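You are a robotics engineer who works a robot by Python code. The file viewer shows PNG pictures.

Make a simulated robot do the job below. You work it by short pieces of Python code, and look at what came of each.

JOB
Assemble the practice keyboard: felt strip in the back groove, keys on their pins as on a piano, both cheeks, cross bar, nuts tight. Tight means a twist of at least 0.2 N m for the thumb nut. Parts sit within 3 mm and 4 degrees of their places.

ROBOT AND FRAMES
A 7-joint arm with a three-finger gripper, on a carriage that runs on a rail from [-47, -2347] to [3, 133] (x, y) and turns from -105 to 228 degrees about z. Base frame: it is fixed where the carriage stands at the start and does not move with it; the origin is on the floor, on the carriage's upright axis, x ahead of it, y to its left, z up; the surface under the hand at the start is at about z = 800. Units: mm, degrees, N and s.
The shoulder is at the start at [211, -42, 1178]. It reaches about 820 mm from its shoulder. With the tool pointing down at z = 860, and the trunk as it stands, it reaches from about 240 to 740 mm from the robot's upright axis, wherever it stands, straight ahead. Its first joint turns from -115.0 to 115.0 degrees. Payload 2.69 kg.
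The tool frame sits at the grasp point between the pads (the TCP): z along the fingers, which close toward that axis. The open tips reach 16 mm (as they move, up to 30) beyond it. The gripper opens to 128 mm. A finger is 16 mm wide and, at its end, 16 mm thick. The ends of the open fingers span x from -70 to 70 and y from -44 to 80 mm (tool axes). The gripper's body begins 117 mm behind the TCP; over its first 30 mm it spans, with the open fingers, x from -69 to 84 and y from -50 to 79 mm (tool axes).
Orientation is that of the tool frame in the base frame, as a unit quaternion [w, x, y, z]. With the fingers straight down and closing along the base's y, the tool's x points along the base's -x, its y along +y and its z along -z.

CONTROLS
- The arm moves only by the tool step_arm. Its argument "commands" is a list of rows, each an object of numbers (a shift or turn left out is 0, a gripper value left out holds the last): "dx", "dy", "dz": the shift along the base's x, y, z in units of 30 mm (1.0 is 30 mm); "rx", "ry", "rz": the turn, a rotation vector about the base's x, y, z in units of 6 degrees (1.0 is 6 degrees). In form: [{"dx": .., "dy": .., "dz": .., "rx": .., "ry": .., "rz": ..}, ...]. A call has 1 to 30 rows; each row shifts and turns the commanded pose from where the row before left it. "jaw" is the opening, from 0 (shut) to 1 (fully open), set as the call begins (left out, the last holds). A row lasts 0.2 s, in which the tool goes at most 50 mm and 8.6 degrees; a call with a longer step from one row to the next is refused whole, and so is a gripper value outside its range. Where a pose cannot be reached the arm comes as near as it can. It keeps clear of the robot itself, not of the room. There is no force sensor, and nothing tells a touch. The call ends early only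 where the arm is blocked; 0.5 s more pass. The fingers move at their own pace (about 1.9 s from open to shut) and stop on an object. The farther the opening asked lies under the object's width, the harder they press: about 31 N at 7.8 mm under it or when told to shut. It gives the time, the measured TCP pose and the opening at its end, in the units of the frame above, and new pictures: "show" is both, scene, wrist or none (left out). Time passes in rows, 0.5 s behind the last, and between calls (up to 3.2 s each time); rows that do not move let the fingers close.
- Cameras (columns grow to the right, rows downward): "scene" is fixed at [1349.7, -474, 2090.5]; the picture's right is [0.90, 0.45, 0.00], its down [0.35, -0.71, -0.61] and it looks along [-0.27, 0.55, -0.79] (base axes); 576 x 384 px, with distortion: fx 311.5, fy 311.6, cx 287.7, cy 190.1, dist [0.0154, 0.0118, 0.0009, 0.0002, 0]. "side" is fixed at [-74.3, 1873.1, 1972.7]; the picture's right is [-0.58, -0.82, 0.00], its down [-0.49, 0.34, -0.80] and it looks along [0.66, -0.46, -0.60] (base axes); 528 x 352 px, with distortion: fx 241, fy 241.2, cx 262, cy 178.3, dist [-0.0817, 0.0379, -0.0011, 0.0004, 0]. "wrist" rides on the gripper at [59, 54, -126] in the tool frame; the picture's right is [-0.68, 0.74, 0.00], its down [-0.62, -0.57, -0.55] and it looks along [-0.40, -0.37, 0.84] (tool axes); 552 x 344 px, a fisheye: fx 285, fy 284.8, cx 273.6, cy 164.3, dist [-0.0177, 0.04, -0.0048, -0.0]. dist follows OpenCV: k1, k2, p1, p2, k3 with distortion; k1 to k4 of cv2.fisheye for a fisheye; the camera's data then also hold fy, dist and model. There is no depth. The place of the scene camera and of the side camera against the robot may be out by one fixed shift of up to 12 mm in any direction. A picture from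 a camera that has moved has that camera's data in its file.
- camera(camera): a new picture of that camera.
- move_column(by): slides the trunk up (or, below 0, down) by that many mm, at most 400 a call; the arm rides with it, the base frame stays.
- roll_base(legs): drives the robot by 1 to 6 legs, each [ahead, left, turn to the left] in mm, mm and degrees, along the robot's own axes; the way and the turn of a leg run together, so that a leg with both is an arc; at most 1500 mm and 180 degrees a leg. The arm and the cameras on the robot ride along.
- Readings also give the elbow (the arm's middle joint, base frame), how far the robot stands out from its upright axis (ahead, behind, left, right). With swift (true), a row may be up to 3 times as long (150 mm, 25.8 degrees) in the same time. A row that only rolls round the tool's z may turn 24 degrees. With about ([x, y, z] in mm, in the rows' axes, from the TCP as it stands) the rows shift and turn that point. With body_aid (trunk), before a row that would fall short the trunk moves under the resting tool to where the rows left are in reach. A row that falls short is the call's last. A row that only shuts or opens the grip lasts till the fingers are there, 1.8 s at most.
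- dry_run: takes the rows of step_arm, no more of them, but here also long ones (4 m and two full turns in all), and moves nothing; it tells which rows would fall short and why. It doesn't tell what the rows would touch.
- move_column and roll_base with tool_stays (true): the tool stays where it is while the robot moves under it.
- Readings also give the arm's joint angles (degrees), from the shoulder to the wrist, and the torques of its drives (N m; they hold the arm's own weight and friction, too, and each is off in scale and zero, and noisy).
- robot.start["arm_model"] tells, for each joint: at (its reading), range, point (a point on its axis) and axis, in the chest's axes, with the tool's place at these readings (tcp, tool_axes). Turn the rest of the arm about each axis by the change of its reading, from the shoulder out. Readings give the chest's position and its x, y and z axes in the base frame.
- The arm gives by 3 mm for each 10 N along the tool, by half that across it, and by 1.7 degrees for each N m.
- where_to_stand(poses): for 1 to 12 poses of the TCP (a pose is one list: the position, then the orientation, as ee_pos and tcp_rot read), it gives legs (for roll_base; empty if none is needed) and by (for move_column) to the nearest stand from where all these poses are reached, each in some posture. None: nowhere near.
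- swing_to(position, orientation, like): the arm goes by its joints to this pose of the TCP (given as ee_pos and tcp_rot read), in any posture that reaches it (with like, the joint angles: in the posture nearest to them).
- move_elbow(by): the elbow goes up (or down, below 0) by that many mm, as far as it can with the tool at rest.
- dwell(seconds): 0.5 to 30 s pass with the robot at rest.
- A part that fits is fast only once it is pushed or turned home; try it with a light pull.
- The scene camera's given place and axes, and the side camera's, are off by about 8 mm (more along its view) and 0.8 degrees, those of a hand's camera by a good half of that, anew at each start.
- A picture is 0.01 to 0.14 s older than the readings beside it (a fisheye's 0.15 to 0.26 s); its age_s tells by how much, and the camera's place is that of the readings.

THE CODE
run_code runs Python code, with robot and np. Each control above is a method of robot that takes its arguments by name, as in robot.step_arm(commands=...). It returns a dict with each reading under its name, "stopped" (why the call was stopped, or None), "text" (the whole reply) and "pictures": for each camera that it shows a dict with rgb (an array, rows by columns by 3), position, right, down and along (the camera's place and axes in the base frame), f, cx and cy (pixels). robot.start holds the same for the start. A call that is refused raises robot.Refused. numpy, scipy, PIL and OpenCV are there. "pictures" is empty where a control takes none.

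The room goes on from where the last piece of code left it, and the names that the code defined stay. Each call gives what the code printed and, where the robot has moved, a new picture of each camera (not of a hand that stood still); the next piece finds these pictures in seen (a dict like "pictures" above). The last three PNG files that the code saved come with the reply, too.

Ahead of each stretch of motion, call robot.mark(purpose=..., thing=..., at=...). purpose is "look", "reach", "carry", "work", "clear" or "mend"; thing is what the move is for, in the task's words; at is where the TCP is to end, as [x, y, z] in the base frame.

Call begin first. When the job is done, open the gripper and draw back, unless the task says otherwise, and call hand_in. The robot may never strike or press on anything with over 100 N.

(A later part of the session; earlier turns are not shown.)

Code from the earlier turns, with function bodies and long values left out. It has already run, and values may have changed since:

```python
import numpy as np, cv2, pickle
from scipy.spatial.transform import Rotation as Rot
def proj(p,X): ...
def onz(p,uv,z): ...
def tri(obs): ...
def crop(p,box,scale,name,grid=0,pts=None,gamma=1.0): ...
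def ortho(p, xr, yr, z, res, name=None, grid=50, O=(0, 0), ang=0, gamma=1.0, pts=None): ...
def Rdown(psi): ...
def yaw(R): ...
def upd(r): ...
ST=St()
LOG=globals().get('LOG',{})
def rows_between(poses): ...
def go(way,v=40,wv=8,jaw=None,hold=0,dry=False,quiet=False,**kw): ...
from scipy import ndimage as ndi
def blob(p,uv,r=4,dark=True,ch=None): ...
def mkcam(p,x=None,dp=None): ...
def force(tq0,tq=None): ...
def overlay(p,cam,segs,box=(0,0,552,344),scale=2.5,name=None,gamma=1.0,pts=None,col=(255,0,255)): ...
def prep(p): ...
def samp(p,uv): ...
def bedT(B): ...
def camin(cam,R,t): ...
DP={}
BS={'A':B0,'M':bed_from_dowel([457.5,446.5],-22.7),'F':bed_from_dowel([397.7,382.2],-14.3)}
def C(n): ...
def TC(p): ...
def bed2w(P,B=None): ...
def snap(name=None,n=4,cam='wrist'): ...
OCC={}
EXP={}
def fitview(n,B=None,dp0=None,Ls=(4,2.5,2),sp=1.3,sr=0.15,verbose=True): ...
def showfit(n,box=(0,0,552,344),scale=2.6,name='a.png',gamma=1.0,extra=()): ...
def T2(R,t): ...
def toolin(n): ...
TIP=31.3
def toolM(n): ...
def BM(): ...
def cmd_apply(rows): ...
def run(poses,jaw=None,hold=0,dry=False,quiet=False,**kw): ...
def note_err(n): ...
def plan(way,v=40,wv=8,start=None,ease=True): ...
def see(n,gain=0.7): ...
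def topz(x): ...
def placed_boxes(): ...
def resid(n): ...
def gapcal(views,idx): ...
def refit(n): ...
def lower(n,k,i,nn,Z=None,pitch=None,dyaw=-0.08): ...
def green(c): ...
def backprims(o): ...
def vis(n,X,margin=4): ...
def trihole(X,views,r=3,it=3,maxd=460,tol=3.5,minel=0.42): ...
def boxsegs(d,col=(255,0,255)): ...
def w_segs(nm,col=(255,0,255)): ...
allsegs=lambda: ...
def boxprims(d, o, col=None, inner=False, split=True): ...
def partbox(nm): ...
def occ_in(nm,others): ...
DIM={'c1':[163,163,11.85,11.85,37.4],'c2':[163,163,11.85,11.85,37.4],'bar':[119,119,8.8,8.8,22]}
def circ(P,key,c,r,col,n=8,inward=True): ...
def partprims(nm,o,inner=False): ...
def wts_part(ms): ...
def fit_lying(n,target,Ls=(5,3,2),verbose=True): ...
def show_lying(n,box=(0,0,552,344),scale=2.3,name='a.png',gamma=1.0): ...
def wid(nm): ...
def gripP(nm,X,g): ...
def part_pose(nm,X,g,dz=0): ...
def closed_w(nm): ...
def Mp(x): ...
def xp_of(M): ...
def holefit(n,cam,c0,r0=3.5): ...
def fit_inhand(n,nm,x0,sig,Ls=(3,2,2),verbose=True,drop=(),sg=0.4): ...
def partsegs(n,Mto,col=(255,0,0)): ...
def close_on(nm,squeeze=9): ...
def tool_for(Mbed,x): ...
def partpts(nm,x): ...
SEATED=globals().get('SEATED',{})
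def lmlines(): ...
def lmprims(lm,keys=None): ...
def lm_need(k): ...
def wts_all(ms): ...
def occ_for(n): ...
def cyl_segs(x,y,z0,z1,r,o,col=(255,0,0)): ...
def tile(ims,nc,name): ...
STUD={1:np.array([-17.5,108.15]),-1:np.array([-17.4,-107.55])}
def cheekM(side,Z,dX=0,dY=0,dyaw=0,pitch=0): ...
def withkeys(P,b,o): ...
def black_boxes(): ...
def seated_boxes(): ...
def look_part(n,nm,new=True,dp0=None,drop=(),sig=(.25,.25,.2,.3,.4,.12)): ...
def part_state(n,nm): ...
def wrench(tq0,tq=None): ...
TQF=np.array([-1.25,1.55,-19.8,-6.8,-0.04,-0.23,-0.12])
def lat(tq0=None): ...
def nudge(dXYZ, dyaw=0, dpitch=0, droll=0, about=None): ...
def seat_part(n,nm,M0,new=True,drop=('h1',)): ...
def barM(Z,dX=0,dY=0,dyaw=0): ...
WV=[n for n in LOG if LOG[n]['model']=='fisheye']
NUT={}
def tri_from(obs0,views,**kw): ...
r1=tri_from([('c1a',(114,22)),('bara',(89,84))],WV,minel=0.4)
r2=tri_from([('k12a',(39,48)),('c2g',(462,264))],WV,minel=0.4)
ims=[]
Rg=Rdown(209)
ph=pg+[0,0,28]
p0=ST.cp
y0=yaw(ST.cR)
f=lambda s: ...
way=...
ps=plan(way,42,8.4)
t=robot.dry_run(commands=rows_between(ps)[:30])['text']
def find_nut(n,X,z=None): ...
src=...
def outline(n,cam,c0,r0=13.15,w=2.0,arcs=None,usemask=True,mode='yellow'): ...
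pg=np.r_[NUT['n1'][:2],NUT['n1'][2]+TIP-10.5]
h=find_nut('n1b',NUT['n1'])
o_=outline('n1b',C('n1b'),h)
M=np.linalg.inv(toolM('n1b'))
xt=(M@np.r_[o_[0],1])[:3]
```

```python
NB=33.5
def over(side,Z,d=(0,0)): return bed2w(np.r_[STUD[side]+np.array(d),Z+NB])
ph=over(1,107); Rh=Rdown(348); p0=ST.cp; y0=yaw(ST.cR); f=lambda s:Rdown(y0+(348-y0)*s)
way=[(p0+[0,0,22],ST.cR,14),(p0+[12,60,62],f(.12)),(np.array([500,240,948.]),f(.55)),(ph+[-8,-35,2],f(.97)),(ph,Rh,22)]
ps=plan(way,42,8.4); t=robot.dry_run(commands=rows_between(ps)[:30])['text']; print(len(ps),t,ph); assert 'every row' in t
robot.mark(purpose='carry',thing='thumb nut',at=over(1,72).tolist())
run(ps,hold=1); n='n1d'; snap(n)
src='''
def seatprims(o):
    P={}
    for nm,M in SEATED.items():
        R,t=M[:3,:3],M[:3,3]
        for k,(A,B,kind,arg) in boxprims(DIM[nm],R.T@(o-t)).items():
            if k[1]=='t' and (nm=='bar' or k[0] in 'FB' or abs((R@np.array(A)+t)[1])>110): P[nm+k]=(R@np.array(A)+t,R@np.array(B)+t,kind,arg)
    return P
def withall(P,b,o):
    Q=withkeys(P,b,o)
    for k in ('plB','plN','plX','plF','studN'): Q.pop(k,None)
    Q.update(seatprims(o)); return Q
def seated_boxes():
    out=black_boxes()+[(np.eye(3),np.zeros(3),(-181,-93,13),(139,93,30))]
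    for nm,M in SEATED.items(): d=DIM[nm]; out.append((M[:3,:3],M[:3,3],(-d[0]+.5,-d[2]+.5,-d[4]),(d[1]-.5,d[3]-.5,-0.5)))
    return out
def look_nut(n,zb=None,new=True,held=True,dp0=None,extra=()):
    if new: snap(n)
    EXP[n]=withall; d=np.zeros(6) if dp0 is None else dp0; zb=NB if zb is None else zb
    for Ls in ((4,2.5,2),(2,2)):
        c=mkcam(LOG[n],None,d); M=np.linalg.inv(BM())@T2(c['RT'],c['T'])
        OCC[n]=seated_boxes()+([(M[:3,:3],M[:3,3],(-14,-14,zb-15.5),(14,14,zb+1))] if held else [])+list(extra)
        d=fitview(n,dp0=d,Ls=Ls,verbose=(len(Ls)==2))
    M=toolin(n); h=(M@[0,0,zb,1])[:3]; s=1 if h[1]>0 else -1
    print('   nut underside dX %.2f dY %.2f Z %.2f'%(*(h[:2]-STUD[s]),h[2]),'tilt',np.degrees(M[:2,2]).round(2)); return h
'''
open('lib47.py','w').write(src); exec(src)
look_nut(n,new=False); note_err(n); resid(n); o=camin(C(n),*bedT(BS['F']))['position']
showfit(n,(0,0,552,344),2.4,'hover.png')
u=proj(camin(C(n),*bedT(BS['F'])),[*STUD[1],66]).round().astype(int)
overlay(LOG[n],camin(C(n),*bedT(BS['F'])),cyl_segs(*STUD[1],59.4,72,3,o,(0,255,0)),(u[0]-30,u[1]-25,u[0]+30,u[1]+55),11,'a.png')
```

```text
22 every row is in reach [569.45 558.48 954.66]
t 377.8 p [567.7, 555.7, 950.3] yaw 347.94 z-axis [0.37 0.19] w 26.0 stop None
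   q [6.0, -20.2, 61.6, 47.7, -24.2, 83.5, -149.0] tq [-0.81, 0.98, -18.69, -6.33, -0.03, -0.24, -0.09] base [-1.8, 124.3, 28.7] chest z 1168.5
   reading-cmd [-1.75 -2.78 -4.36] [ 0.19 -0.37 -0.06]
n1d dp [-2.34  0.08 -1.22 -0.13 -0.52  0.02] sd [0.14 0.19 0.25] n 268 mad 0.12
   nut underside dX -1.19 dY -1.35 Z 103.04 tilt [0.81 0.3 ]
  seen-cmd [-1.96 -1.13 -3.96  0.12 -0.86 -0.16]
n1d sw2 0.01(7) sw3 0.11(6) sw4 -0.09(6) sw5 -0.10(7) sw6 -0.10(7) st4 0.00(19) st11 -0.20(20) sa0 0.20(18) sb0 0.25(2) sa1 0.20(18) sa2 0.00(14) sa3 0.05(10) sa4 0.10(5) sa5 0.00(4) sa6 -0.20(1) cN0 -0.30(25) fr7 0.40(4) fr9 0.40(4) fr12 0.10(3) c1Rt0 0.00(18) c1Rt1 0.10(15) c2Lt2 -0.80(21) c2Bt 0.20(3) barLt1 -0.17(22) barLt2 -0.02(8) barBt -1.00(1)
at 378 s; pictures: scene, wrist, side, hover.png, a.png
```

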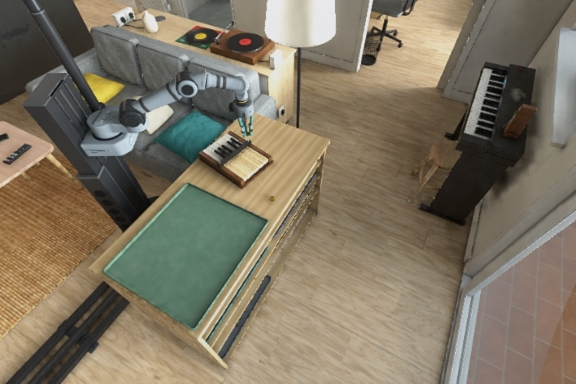

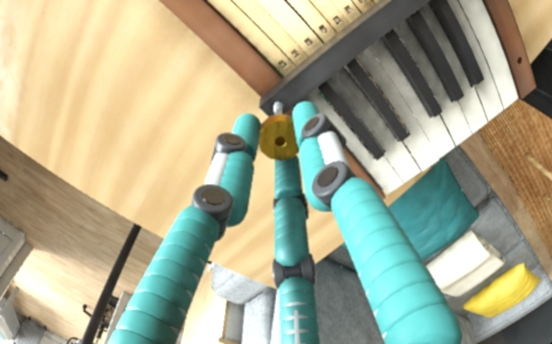

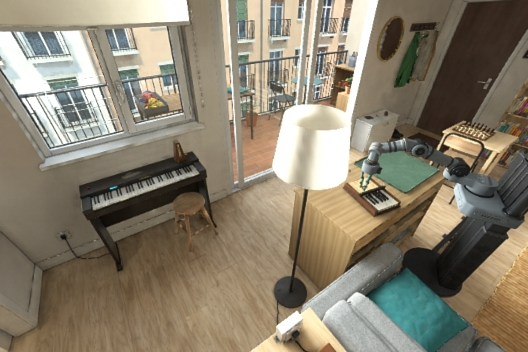

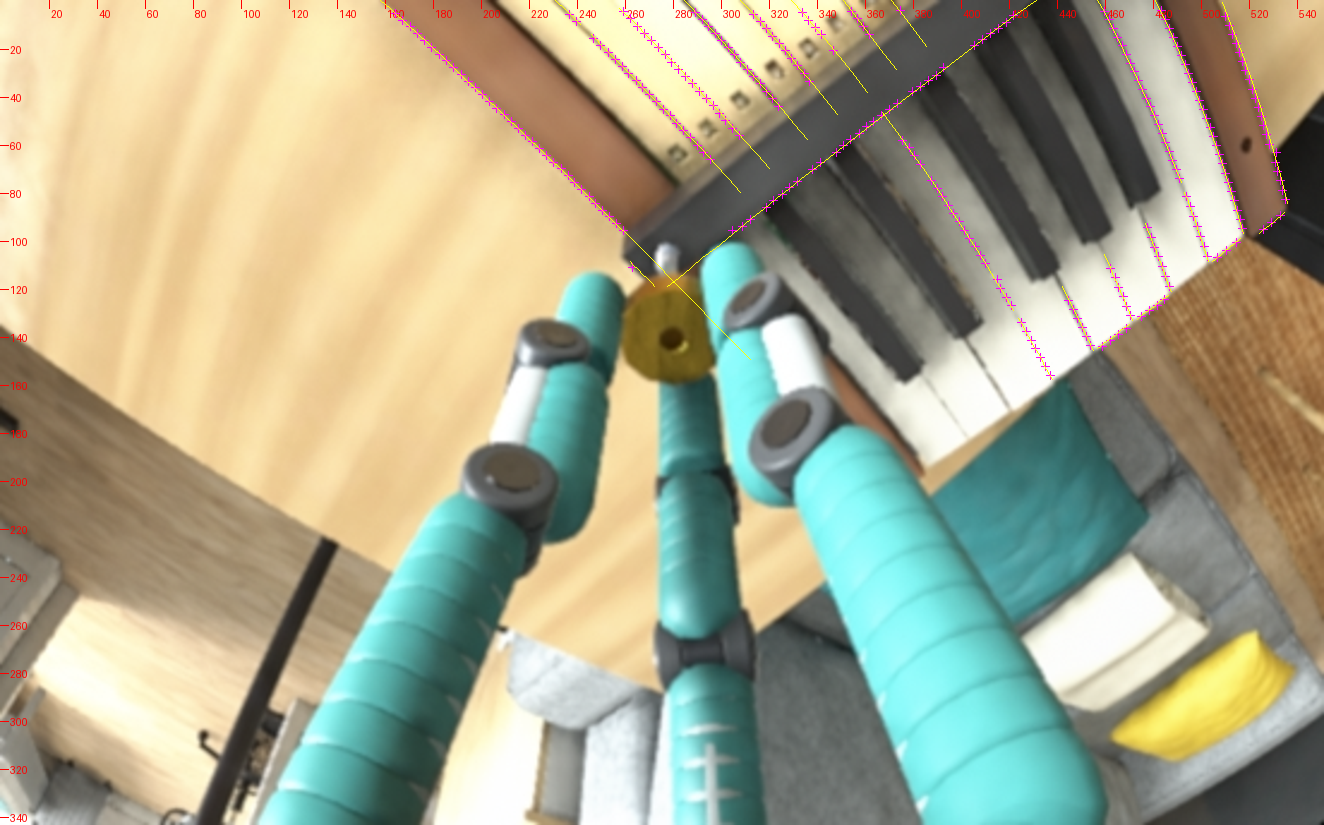

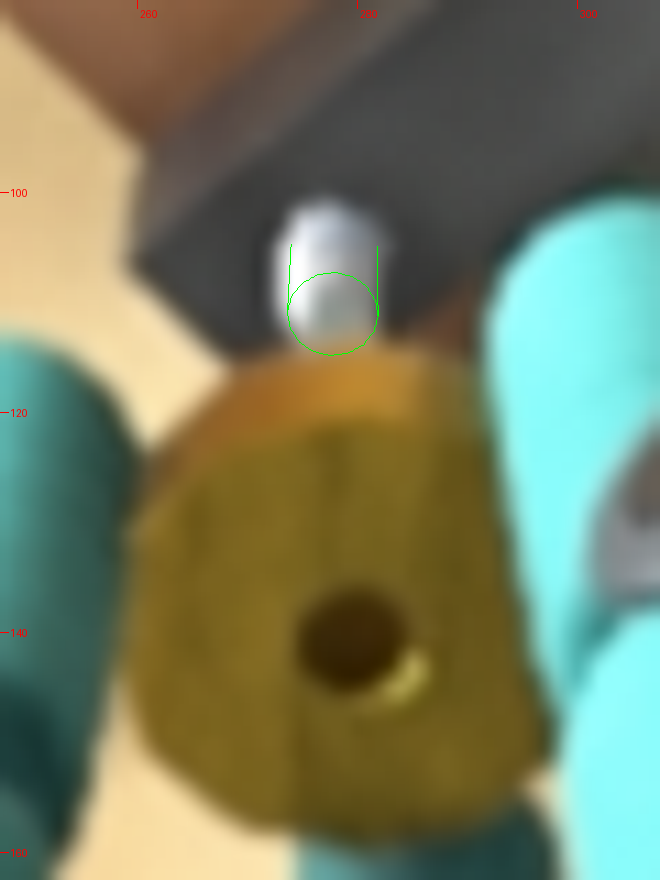

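```python
def see2(n,gp,gr):
    e=note_err(n); ST.cp=ST.cp+gp*e[:3]; ST.cR=Rot.from_rotvec(np.radians(gr*e[3:])).as_matrix()@ST.cR
see2('n1d',0.8,0.5)
pt=over(1,74.5); go([(pt+[0,0,14],Rh,7),(pt,Rh,5)],wv=.6,hold=1,quiet=True)
h=look_nut('n1e',dp0=DP['n1d']); see2('n1e',0.6,0.3); print(ST.tq,ST.q)
```

```text
seen-cmd [-1.96 -1.13 -3.96  0.12 -0.86 -0.16]
n1e dp [-0.67  0.45  0.65 -0.05 -0.63 -0.04] sd [0.12 0.13 0.21] n 279 mad 0.2
   nut underside dX -0.10 dY -0.16 Z 76.04 tilt [ 0.55 -0.06]
  seen-cmd [-0.44 -0.04  1.54 -0.18 -0.52 -0.15]
[ -0.54   1.22 -19.47  -6.3   -0.08  -0.2   -0.1 ] [   5.8  -19.8   65.    46.8  -23.    80.8 -148.2]
at 380 s; pictures: scene, wrist, side
```

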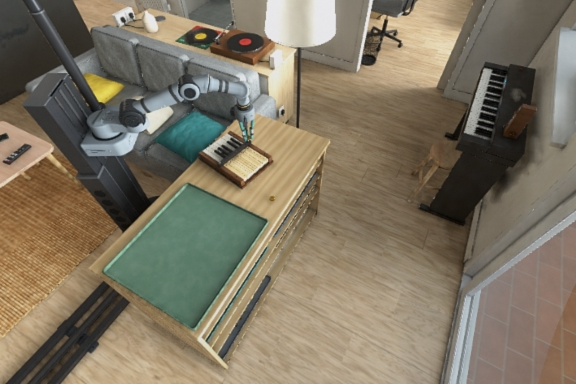

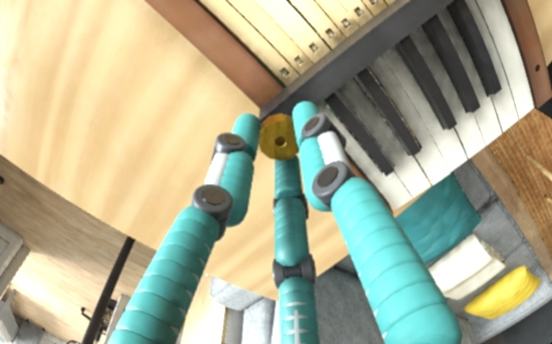

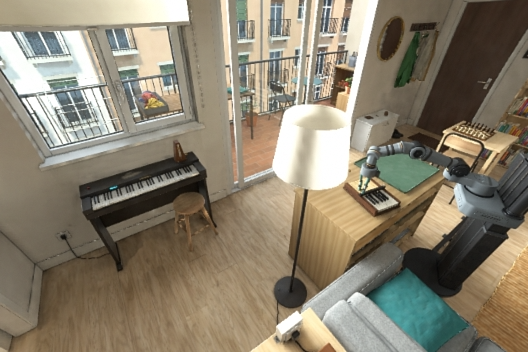

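```python
TQ0=(LOG['n1e']['tq']+LOG['n1d']['tq'])/2; TQ0[2]=LOG['n1e']['tq'][2]; TQ0[[0,1]]=(TQ0[[0,1]]+TQF[[0,1]])/2
pt=over(1,69.8); go([(pt,ST.cR)],v=2.2,hold=1,quiet=True); F=lat(TQ0); h=look_nut('n1f',dp0=DP['n1e']); note_err('n1f')
```

```text
force [0.13 0.08 0.01] bed [0.11 0.11 0.01] dq7 -0.05
n1f dp [-0.67 -0.08  0.66  0.03 -0.67  0.11] sd [0.12 0.12 0.2 ] n 283 mad 0.1
   nut underside dX -0.38 dY -0.25 Z 70.77 tilt [ 0.5  -0.02]
  seen-cmd [-0.7  -0.09  0.97 -0.07 -0.33 -0.14]
at 381 s; pictures: scene, wrist, side
```

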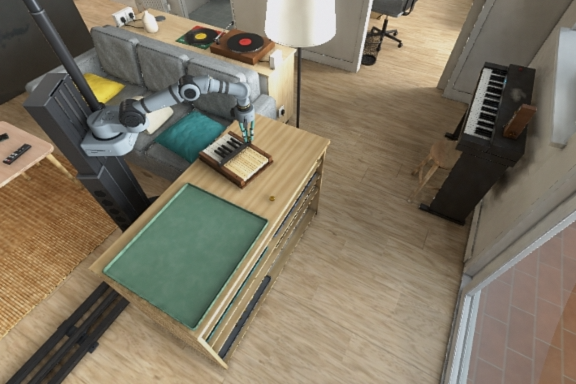

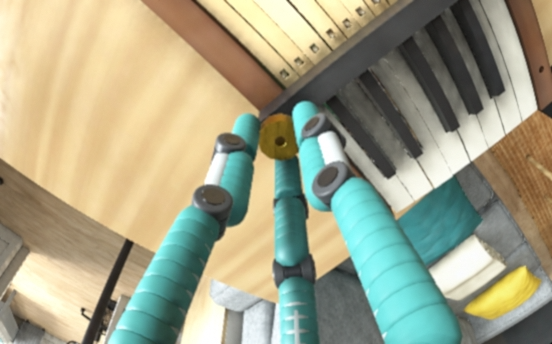

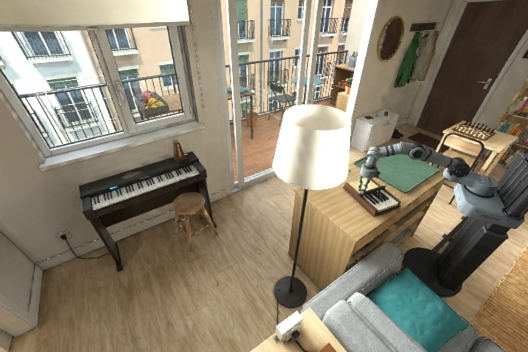

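```python
p1,R1=nudge([0.3,0.15,-2.6]); go([(p1,R1)],v=1.5,hold=1,quiet=True); F=lat(TQ0); h=look_nut('n1g',dp0=DP['n1f']); note_err('n1g')
def nut_in_tool(n,z=19.0):
    c=TC(LOG[n]); h,r,s=holefit(n,c,(0,0,z),3.1); print(n,'hole in tool',h.round(2),'r %.2f'%r); return h
for n in ('n1c','n1e','n1f','n1g'): nut_in_tool(n)
```

```text
force [0.7  0.27 0.39] bed [0.62 0.41 0.39] dq7 -0.02
n1g dp [-1.01  0.39  1.37  0.09 -0.81  0.03] sd [0.12 0.12 0.2 ] n 277 mad 0.1
   nut underside dX -0.18 dY -0.10 Z 68.23 tilt [0.47 0.06]
  seen-cmd [-0.8  -0.12  1.03  0.02 -0.32 -0.12]
n1c hole in tool [ 0.17 -0.31 19.  ] r 3.22
n1e hole in tool [ 0.53 -0.38 19.  ] r 3.04
n1f hole in tool [ 0.49 -0.35 19.  ] r 3.02
n1g hole in tool [ 0.52 -0.34 19.  ] r 3.04
at 382 s; pictures: scene, wrist, side
```

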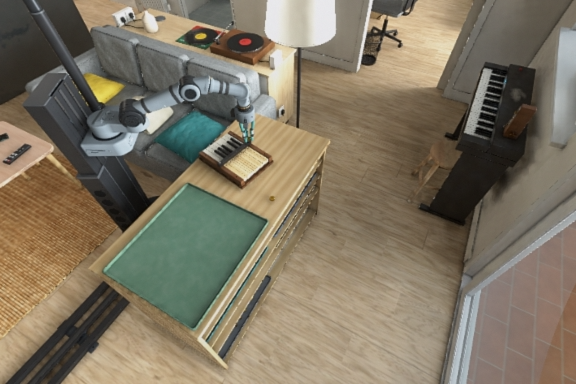

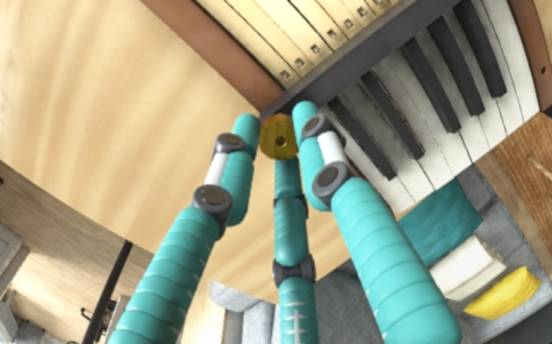

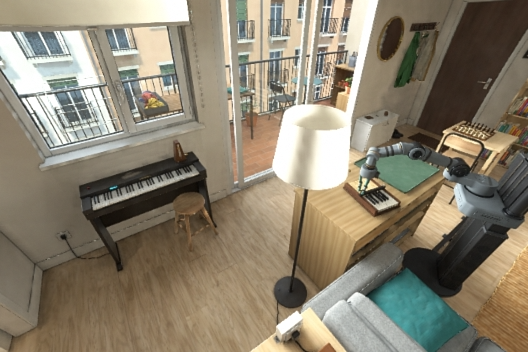

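```python
p1,R1=nudge([0,0,-3.0]); go([(p1,R1)],v=1.5,hold=1,quiet=True); F=lat(TQ0); h=look_nut('n1h',dp0=DP['n1g']); note_err('n1h'); nut_in_tool('n1h')
```

```text
force [ 1.86  2.01 -0.19] bed [ 1.38  2.37 -0.19] dq7 -0.01
n1h dp [-0.02  1.01  0.75  0.15 -0.64  0.03] sd [0.12 0.11 0.19] n 287 mad 0.1
   nut underside dX -0.11 dY -0.13 Z 64.68 tilt [ 0.35 -0.01]
  seen-cmd [-0.66 -0.13  0.48 -0.03 -0.18 -0.11]
n1h hole in tool [ 0.52 -0.35 19.  ] r 3.02
at 383 s; pictures: scene, wrist, side
```

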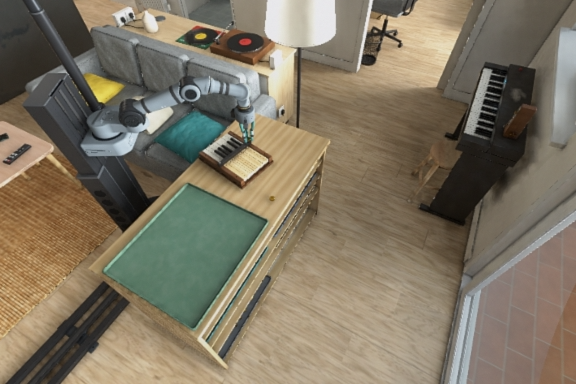

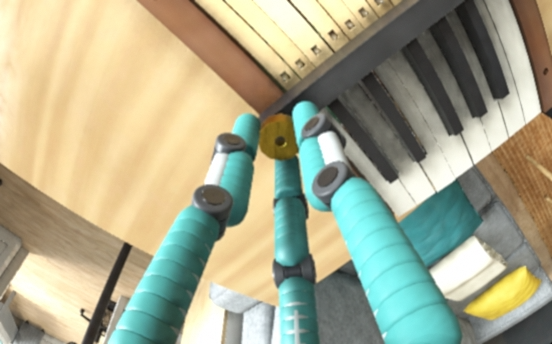

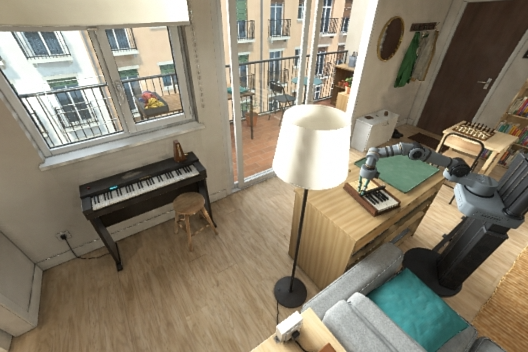

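```python
print(ST.tq,TQ0)
p1=ST.cp+np.r_[-F[:2]/1.5*0.6,-2.2]; go([(p1,ST.cR)],v=1.5,hold=1,quiet=True); F=lat(TQ0); print(ST.tq); h=look_nut('n1i',dp0=DP['n1h']); note_err('n1i'); nut_in_tool('n1i')
```

```text
[ -2.09   1.41 -19.55  -7.76  -0.11  -0.81  -0.1 ] [ -0.96   1.33 -19.47  -6.31  -0.06  -0.22  -0.1 ]
force [ 1.01  0.95 -0.09] bed [ 0.78  1.14 -0.09] dq7 -0.07
[ -1.23   1.59 -19.47  -7.09  -0.06  -0.53  -0.16]
n1i dp [-2.49  0.15  0.8   0.17 -0.61 -0.01] sd [0.12 0.11 0.18] n 285 mad 0.1
   nut underside dX -0.28 dY -0.39 Z 63.14 tilt [0.54 0.06]
  seen-cmd [-0.26  0.43  1.14 -0.   -0.38 -0.15]
n1i hole in tool [ 0.45 -0.15 19.  ] r 3.08
at 384 s; pictures: scene, wrist, side
```

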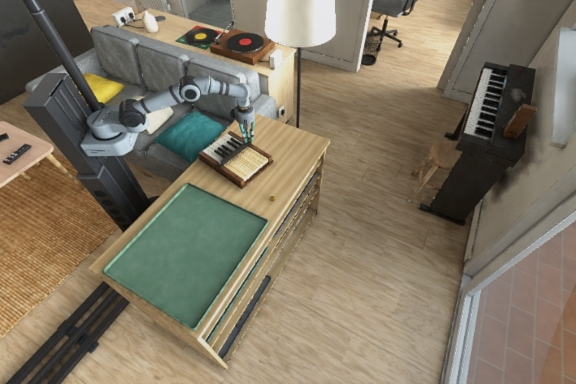

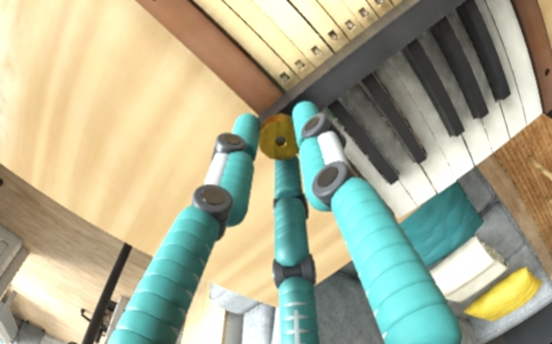

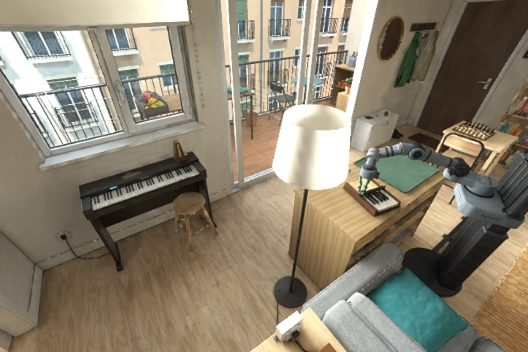

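```python
p1=ST.cp+np.r_[-F[:2]/1.5*0.6,-2.2]; go([(p1,ST.cR)],v=1.5,hold=1,quiet=True); F=lat(TQ0); print(ST.tq); h=look_nut('n1j',dp0=DP['n1i']); note_err('n1j'); nut_in_tool('n1j')
tile([crop(LOG[n],(245,95,315,170),6,None,gamma=.7) for n in ('n1h','n1i','n1j')],3,'a.png')
```

```text
force [-1.66 -2.07 -5.01] bed [-1.18 -2.38 -5.01] dq7 -0.08
[ -0.85   1.69 -15.8   -4.51  -0.2    0.43  -0.17]
n1j dp [-0.37  1.2  -0.2   0.1  -0.58  0.03] sd [0.12 0.11 0.18] n 287 mad 0.1
   nut underside dX -0.27 dY -0.43 Z 63.20 tilt [0.64 0.27]
  seen-cmd [ 0.06  0.66  3.4   0.19 -0.53 -0.05]
n1j hole in tool [ 0.46 -0.27 19.  ] r 3.07
at 384 s; pictures: scene, wrist, side, a.png
```

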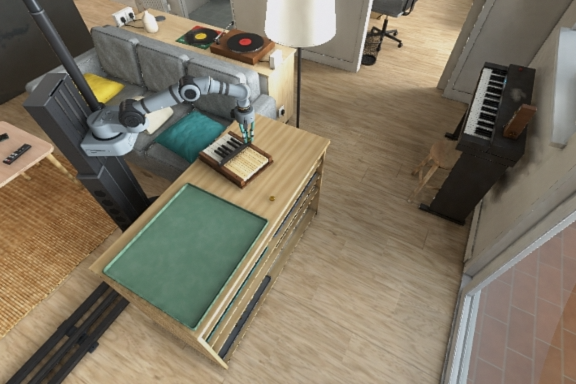

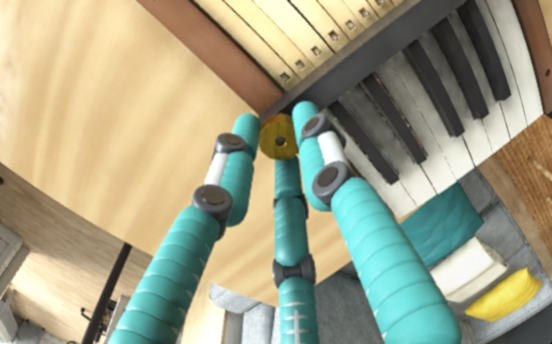

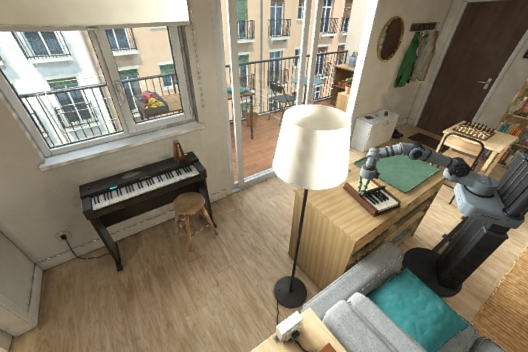

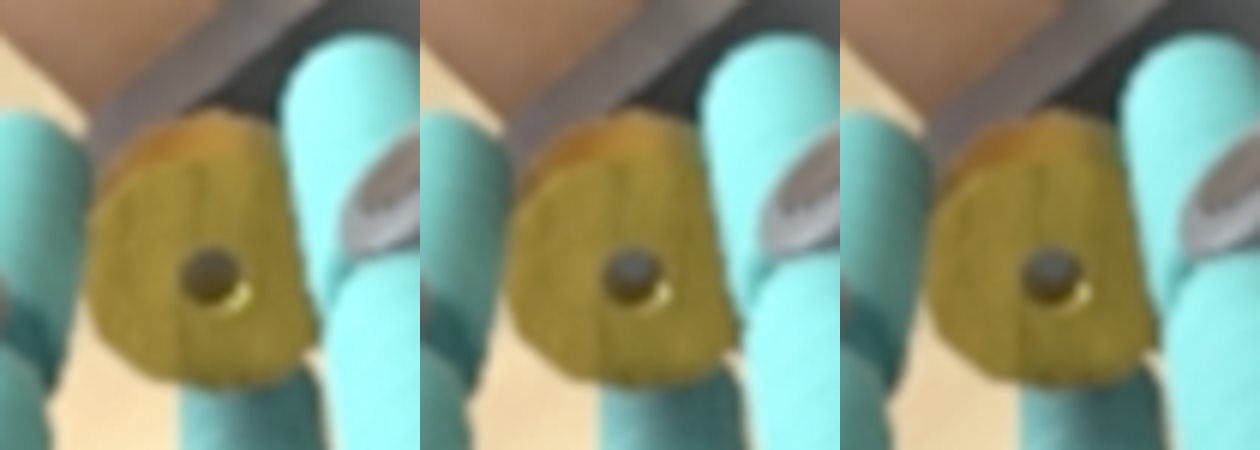

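```python
src='''
def roll_rows(deg,step=22):
    n=max(1,int(np.ceil(abs(deg)/step))); w=np.ones(n)
    if n>2: n+=1; w=np.ones(n); w[0]=.6; w[-1]=.5
    while abs(deg)/w.sum()>step: w=np.insert(w,1,1.)
    return [dict(rz=float(deg*x/w.sum()/6)) for x in w]
def do_rows(rows,jaw=None):
    a=dict(commands=rows)
    if jaw is not None: a['jaw']=float(jaw)
    r=upd(robot.step_arm(**a)); cmd_apply(rows)
    if r['stopped']: print(r['text']); raise RuntimeError('stopped')
    return r
'''
open('lib48.py','w').write(src); exec(src)
rows=roll_rows(-140,20); print(robot.dry_run(commands=rows)['text'])
robot.mark(purpose='work',thing='thumb nut',at=over(1,60).tolist())
do_rows(rows); print(ST.q,ST.tq); F=lat(TQ0); h=look_nut('n1k'); note_err('n1k'); nut_in_tool('n1k'); resid('n1k')
showfit('n1k',(0,0,552,344),2.4,'hover.png')
```

```text
every row is in reach
[  3.4 -16.7  64.7  51.8 -20.9  74.2  -6.7] [ -0.23   1.99 -16.76  -5.07  -0.23   0.04  -0.07]
force [-0.37 -1.42 -4.24] bed [-0.05 -1.47 -4.24] dq7 0.02
n1k dp [ 1.74  0.07 -4.51 -1.01  0.19  0.65] sd [0.19 0.07 0.26] n 365 mad 0.3
   nut underside dX 1.41 dY -0.79 Z 57.90 tilt [ 0.66 -0.58]
  seen-cmd [ 1.72  0.45 -1.91 -0.65 -0.66  0.81]
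n1k hole in tool [-0.25 -0.27 19.  ] r 3.14
n1k st4 -0.50(18) sb0 -0.80(9) sa2 -0.85(2) sa3 -0.50(10) sa4 -0.20(5) sa5 -0.20(11) sb5 -0.20(5) sa6 -0.10(11) sb6 -0.10(8) sa7 0.00(10) sb7 0.00(12) sa8 0.00(10) sb8 0.00(14) sa9 0.00(10) sb9 0.00(12) sa10 0.05(4) sb10 -0.20(4) sa11 -0.00(9) sb11 -0.10(12) cN0 -0.50(28) cN1 -0.30(25) wb2 -0.19(1) wb5 -0.84(2) wb12 -1.70(3) bk9 0.40(1) bk10 0.10(1) bk11 -0.10(1) bk12 0.10(3) c1Rt1 -0.39(18) c1Rt2 -0.24(6) c2Lt0 -0.40(18) c2Lt1 -1.00(23) c2Lt2 -1.09(9) c2Ft 0.10(2) barRt0 -0.70(10) barRt1 0.30(34) barRt2 0.91(1) barFt -1.10(3)
at 386 s; pictures: scene, wrist, side, hover.png
```

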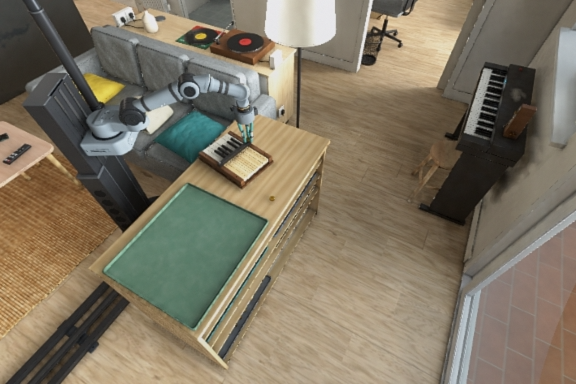

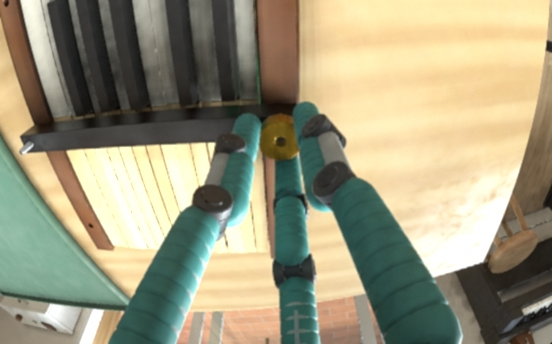

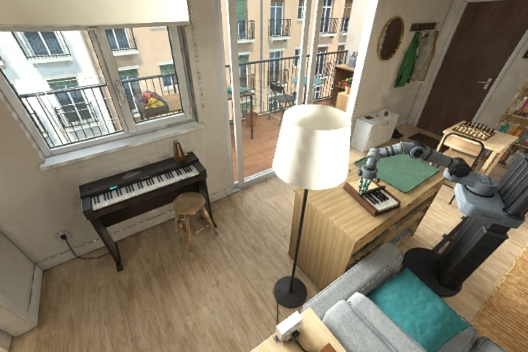

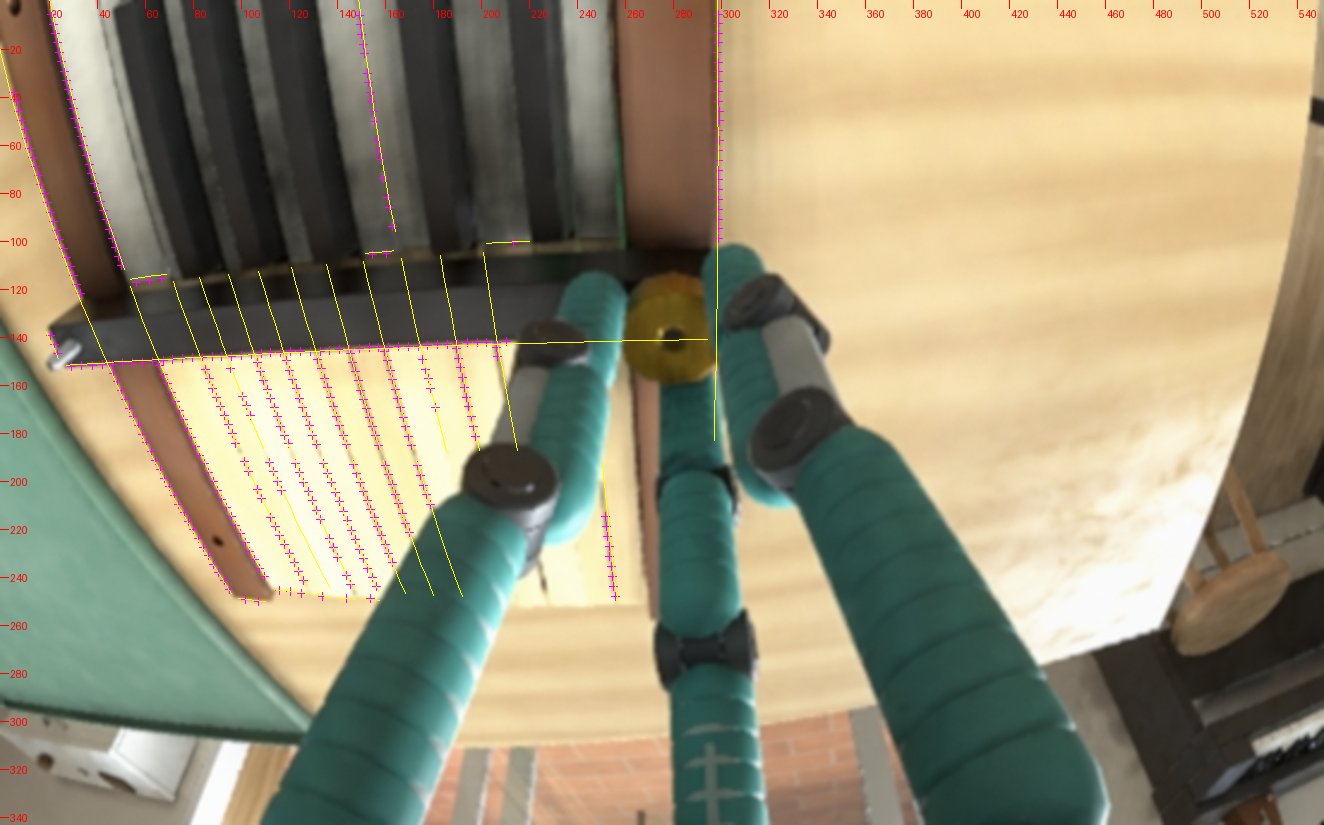

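```python
print([LOG[n]['tcp'] for n in ('n1h','n1i','n1j','n1k')])
do_rows(roll_rows(-168,22)); print(ST.p,ST.q,ST.tq); F=lat(TQ0); h=look_nut('n1l'); note_err('n1l'); nut_in_tool('n1l'); resid('n1l')
showfit('n1l',(0,0,552,344),2.4,'hover.png')
tile([crop(LOG[n],(245,95,315,170),6,None,gamma=.7) for n in ('n1j','n1k','n1l')],3,'a.png')
```

```text
[array([569.4, 558.5, 912.6]), array([569.7, 558.1, 911. ]), array([569.7, 558. , 911. ]), array([569.4, 557.8, 910.5])]
[568.9 558.4 910.4] [-12.9   4.4  64.5  52.2 -21.4  74.8 156.3] [ -1.67   1.82 -16.4   -4.59  -0.03   0.38  -0.09]
force [-1.91 -1.26 -4.47] bed [-1.59 -1.64 -4.47] dq7 0.01
n1l dp [ 1.06 -0.83 -0.43  0.1   0.51  2.11] sd [0.29 0.06 0.37] n 497 mad 0.2
   nut underside dX 1.79 dY 0.49 Z 61.63 tilt [-0.36 -0.48]
  seen-cmd [ 2.94  1.43  1.83 -0.48  0.6   2.26]
n1l hole in tool [ 0.37 -0.26 19.  ] r 3.02
n1l sw2 0.81(1) st4 0.31(2) sa0 0.30(19) sb0 -0.10(5) sa1 0.20(19) sb1 0.10(7) sa2 0.25(20) sb2 -0.30(9) sa3 0.20(19) sb3 -0.20(11) sa4 0.21(17) sb4 -0.20(6) sa5 0.11(19) sb5 -0.10(14) sa6 0.11(18) sb6 -0.10(15) sa7 0.01(16) sb7 -0.10(17) sa8 0.01(16) sb8 -0.10(18) sa9 -0.09(16) sb9 -0.10(19) sa10 -0.19(11) sb10 -0.09(7) sa11 -0.24(12) sb11 -0.10(22) cN0 -0.87(21) cN1 -0.30(37) c2Lt0 -0.51(10) c2Lt1 -0.51(22) c2Lt2 -0.28(16) barLt0 0.73(8) barLt1 -0.31(26) barFt -0.07(2)
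at 389 s; pictures: scene, wrist, side, hover.png, a.png
```

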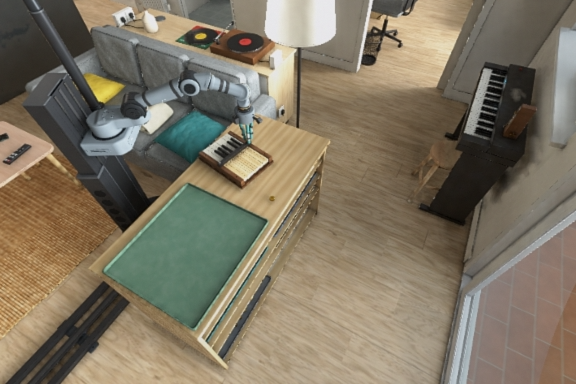

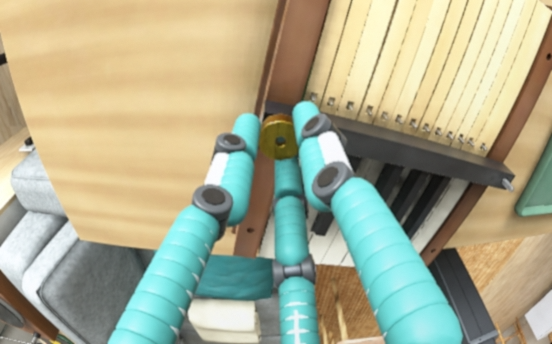

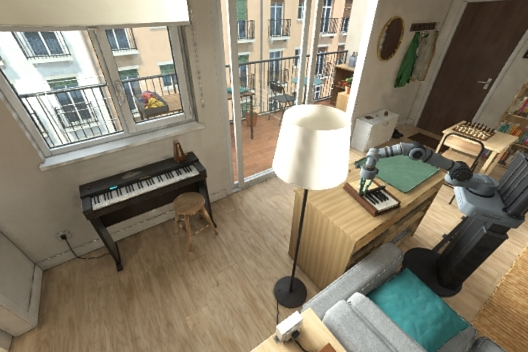

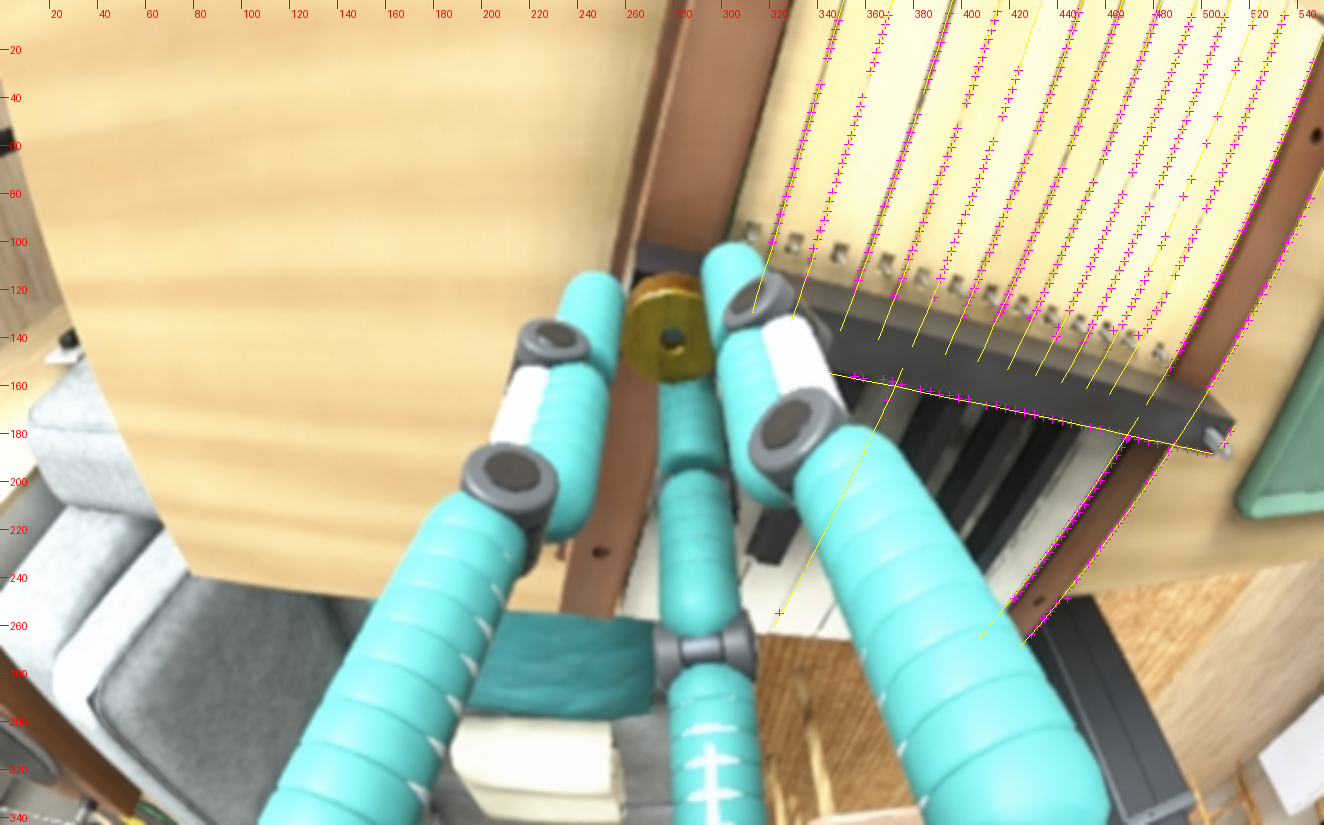

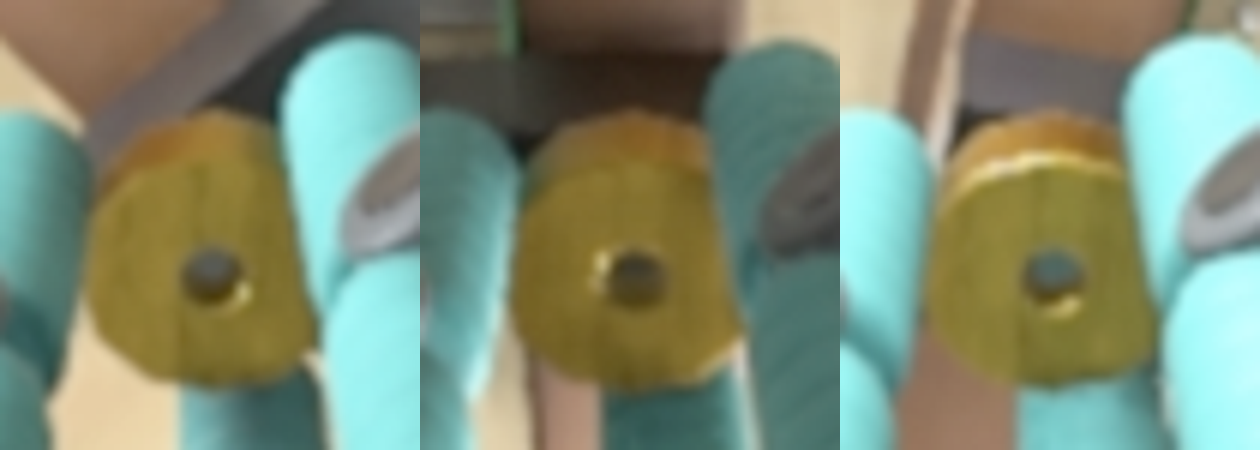

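```python
s=snap('sc2',4,'scene'); s2=snap('sd2',4,'side')
def ecc(a,b,box):
    A=cv2.cvtColor(a[box[1]:box[3],box[0]:box[2]],cv2.COLOR_RGB2GRAY).astype(np.float32); B=cv2.cvtColor(b[box[1]:box[3],box[0]:box[2]],cv2.COLOR_RGB2GRAY).astype(np.float32)
    W=np.eye(2,3,dtype=np.float32); cc,W=cv2.findTransformECC(A,B,W,cv2.MOTION_TRANSLATION,(3,100,1e-5),None,1); return round(cc,3),W[:,2]
for nm_,box in (('near-back corner',(232,176,252,192)),('far-back corner',(263,155,278,170)),('near-front',(196,150,210,166))): print(nm_,ecc(LOG['sc1']['rgb'],s['rgb'],box))
tile([crop(LOG['sc1'],(195,120,285,195),7,None),crop(s,(195,120,285,195),7,None)],2,'a.png')
```

```text
near-back corner (0.942, array([-0.13,  0.17], dtype=float32))
far-back corner (0.929, array([ 0.23, -0.21], dtype=float32))
near-front (0.923, array([-0.01,  0.04], dtype=float32))
at 389 s; pictures: a.png
```

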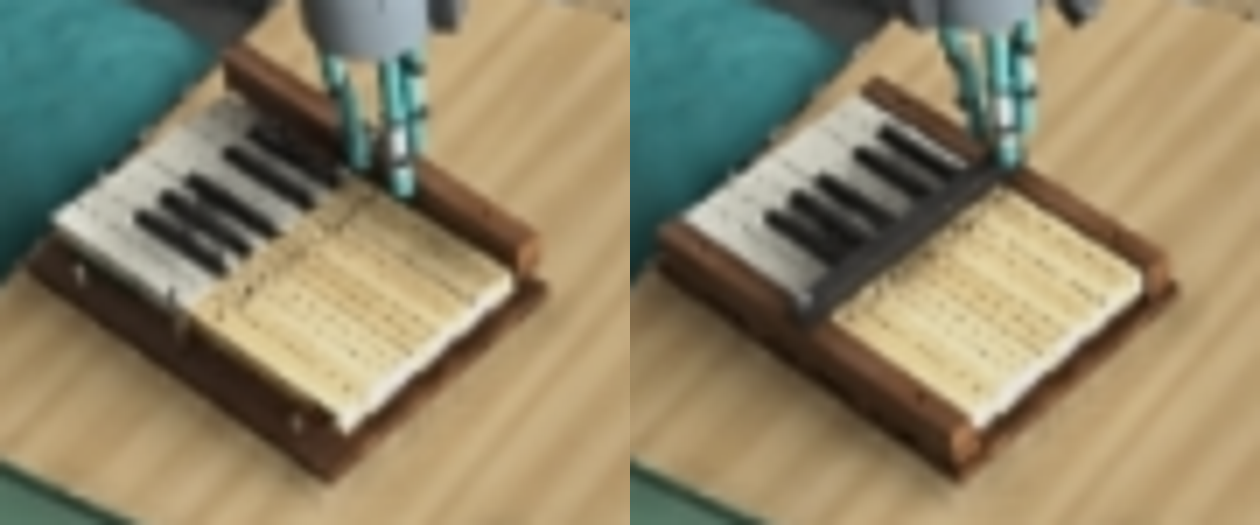

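```python
for n in ('n1j','n1k','n1l'):
    d=fitview(n,dp0=np.array([0,0,0,0,0,DP[n][5]]),Ls=(5,3,2,2),sp=2.5,sr=1.5); M=toolin(n); h=(M@[0,0,NB,1])[:3]; print('   ',(h[:2]-STUD[1]).round(2),h[2].round(2),np.degrees(M[:2,2]).round(2),'reading yaw',yaw(LOG[n]['R']).round(2),'camera yaw',yaw(mkcam(LOG[n])['RT']).round(2)); resid(n)
snap('n1l2'); DP['n1l2']=np.zeros(6); print(yaw(mkcam(LOG['n1l2'])['RT']), np.abs(LOG['n1l2']['rgb'].astype(int)-LOG['n1l']['rgb']).mean())
ims=[ortho(mkcam(LOG[n]),(330,780),(130,400),816,1.5,None,grid=50) for n in ('n1l','bard','n1k','c2d')]; tile(ims,2,'a.png')
```

```text
n1j dp [-0.41  1.23 -0.15  0.06 -0.65  0.02] sd [0.12 0.13 0.2 ] n 287 mad 0.1
    [-0.27 -0.43] 63.24 [0.72 0.25] reading yaw 348.07 camera yaw 347.88
n1j sw2 0.04(6) sw3 0.09(5) sw4 -0.00(5) sw5 0.10(7) sw6 0.05(8) st4 -0.00(21) st11 -0.10(22) sa0 0.20(21) sb0 0.20(3) sa1 -0.00(22) sa2 -0.00(16) sa3 -0.00(12) sa4 -0.15(8) sa5 -0.10(5) sa6 0.10(1) cN0 -0.19(28) fr7 0.20(4) fr9 0.15(4) fr12 -0.21(4) c1Rt0 0.00(22) c1Rt1 0.10(18) c2Lt1 -1.22(1) c2Lt2 -1.32(5) barLt1 -0.01(33) barLt2 -0.15(6)
n1k dp [ 2.41  0.24 -5.91 -1.41  0.38  0.55] sd [0.22 0.07 0.31] n 367 mad 0.2
    [ 1.96 -0.73] 56.51 [ 0.56 -1.01] reading yaw 208.24 camera yaw 208.11
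n1k st4 -0.19(18) sb0 -0.91(9) sa2 -0.60(3) sa3 -0.30(10) sa4 0.00(5) sa5 0.00(11) sb5 -0.10(5) sa6 0.10(11) sb6 0.00(9) sa7 0.10(10) sb7 0.10(12) sa8 0.10(10) sb8 0.10(13) sa9 0.05(10) sb9 0.00(13) sa10 0.05(4) sb10 -0.20(4) sa11 -0.10(9) sb11 -0.10(12) cN0 -0.70(28) cN1 -0.40(25) wb2 -0.29(1) wb5 -0.94(2) wb12 -1.89(3) bk9 0.72(1) bk10 0.32(1) bk11 0.02(1) bk12 0.12(3) c1Rt1 -0.19(18) c1Rt2 -0.20(6) c2Lt0 -0.20(18) c2Lt1 -0.70(23) c2Lt2 -0.80(9) c2Ft 0.13(2) barRt0 -0.94(10) barRt1 0.21(34) barRt2 1.01(1) barFt -0.90(3)
n1l dp [-1.28 -0.97 -1.67 -0.2   0.    2.72] sd [0.37 0.07 0.46] n 498 mad 0.1
    [-0.13 -0.25] 60.4 [ 0.21 -0.66] reading yaw 40.24 camera yaw 40.1
n1l st4 0.90(2) sa0 -0.09(19) sb0 0.01(5) sa1 0.01(19) sb1 0.21(7) sa2 0.00(20) sb2 -0.10(8) sa3 0.10(20) sb3 0.10(10) sa4 0.10(17) sb4 0.00(6) sa5 -0.00(19) sb5 0.10(14) sa6 0.10(18) sb6 0.10(15) sa7 -0.00(17) sb7 0.00(16) sa8 -0.00(16) sb8 -0.00(18) sa9 -0.20(16) sb9 -0.10(19) sa10 -0.20(11) sb10 -0.10(7) sa11 -0.30(13) sb11 -0.20(22) cN0 -0.90(21) cN1 -0.50(37) bk12 1.08(1) c2Lt0 -0.30(11) c2Lt1 -0.40(22) c2Lt2 -0.40(16) barLt0 0.14(8) barLt1 -0.10(26) barFt 0.05(2)
40.09750736472592 0.8964775727446355
at 389 s; pictures: a.png
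```

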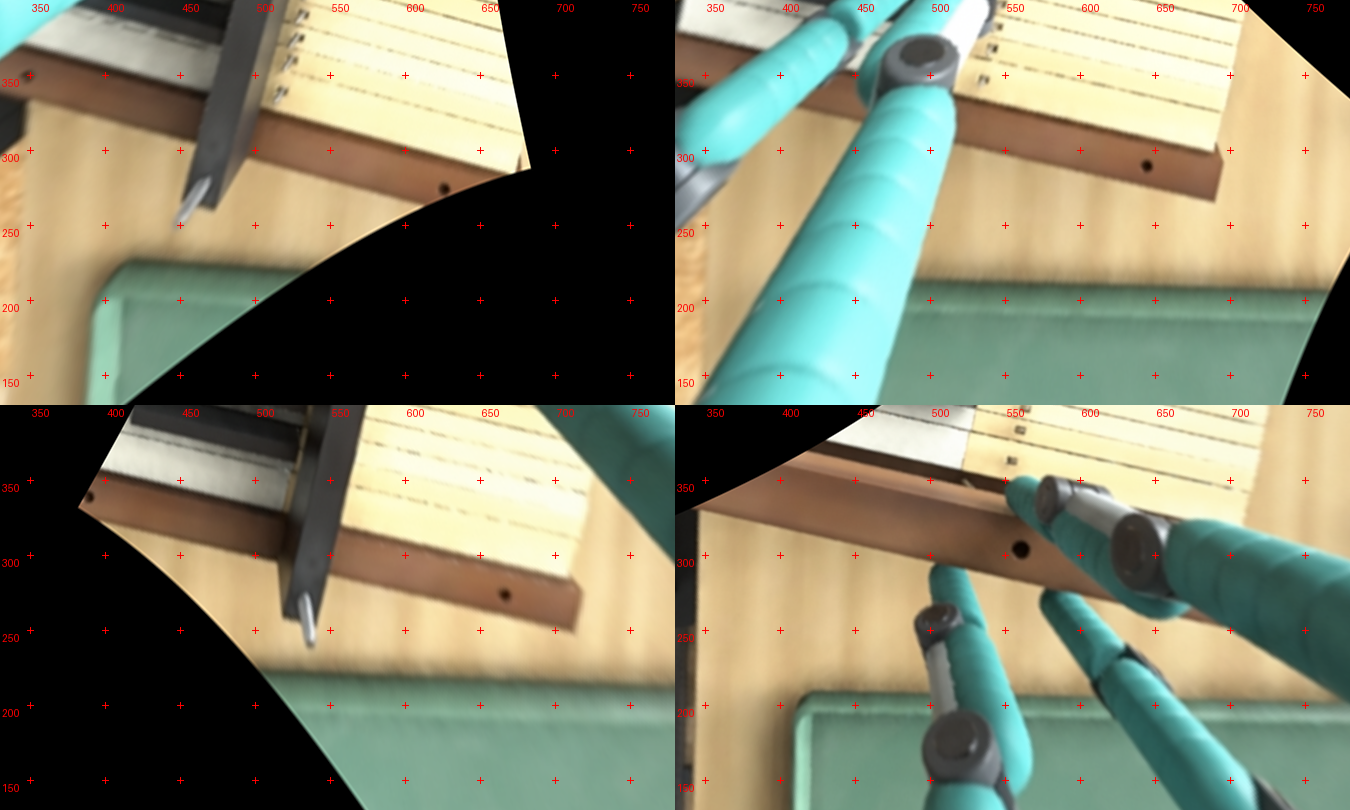

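```python
go([(ST.cp+[0.5,0.5,4.2],ST.cR)],v=2.2,hold=1,quiet=True); print(ST.p,yaw(ST.R),ST.q,ST.tq); F=lat(TQ0)
def loose(n,new=True,held=True,y0=0,zb=None):
    if new: snap(n)
    zb=NB if zb is None else zb
    EXP[n]=withall; c=mkcam(LOG[n]); M=np.linalg.inv(BM())@T2(c['RT'],c['T']); OCC[n]=seated_boxes()+[(M[:3,:3],M[:3,3],(-15,-15,zb-16),(15,15,zb+2))]
    d=fitview(n,dp0=np.array([0,0,0,0,0,y0]),Ls=(5,3,2,2),sp=1.5,sr=np.array([.2,.2,1.5])); M=toolin(n); h=(M@[0,0,zb,1])[:3]; s=1 if h[1]>0 else -1
    print('    off',(h[:2]-STUD[s]).round(2),'Z',h[2].round(2),'tilt',np.degrees(M[:2,2]).round(2)); return h
h=loose('n1m',y0=1.5); h=loose('n1l',new=False,y0=2.5)
```

```text
[569.  558.4 910.4] 40.13137404309348 [-12.9   4.4  64.5  52.2 -21.4  75.  156.3] [ -1.     1.48 -21.12  -7.88  -0.14  -0.22  -0.15]
force [ 0.24 -0.02  4.48] bed [0.24 0.03 4.48] dq7 -0.05
n1m dp [-0.93 -0.94 -1.33 -0.13  0.04 -0.11] sd [0.32 0.06 0.39] n 492 mad 0.11
    off [ 0.13 -0.13] Z 60.75 tilt [ 0.06 -0.67]
n1l dp [-1.05 -0.96 -1.34 -0.13  0.03  2.68] sd [0.32 0.06 0.4 ] n 499 mad 0.1
    off [ 0.06 -0.16] Z 60.72 tilt [ 0.16 -0.59]
at 390 s; pictures: scene, wrist, side
```

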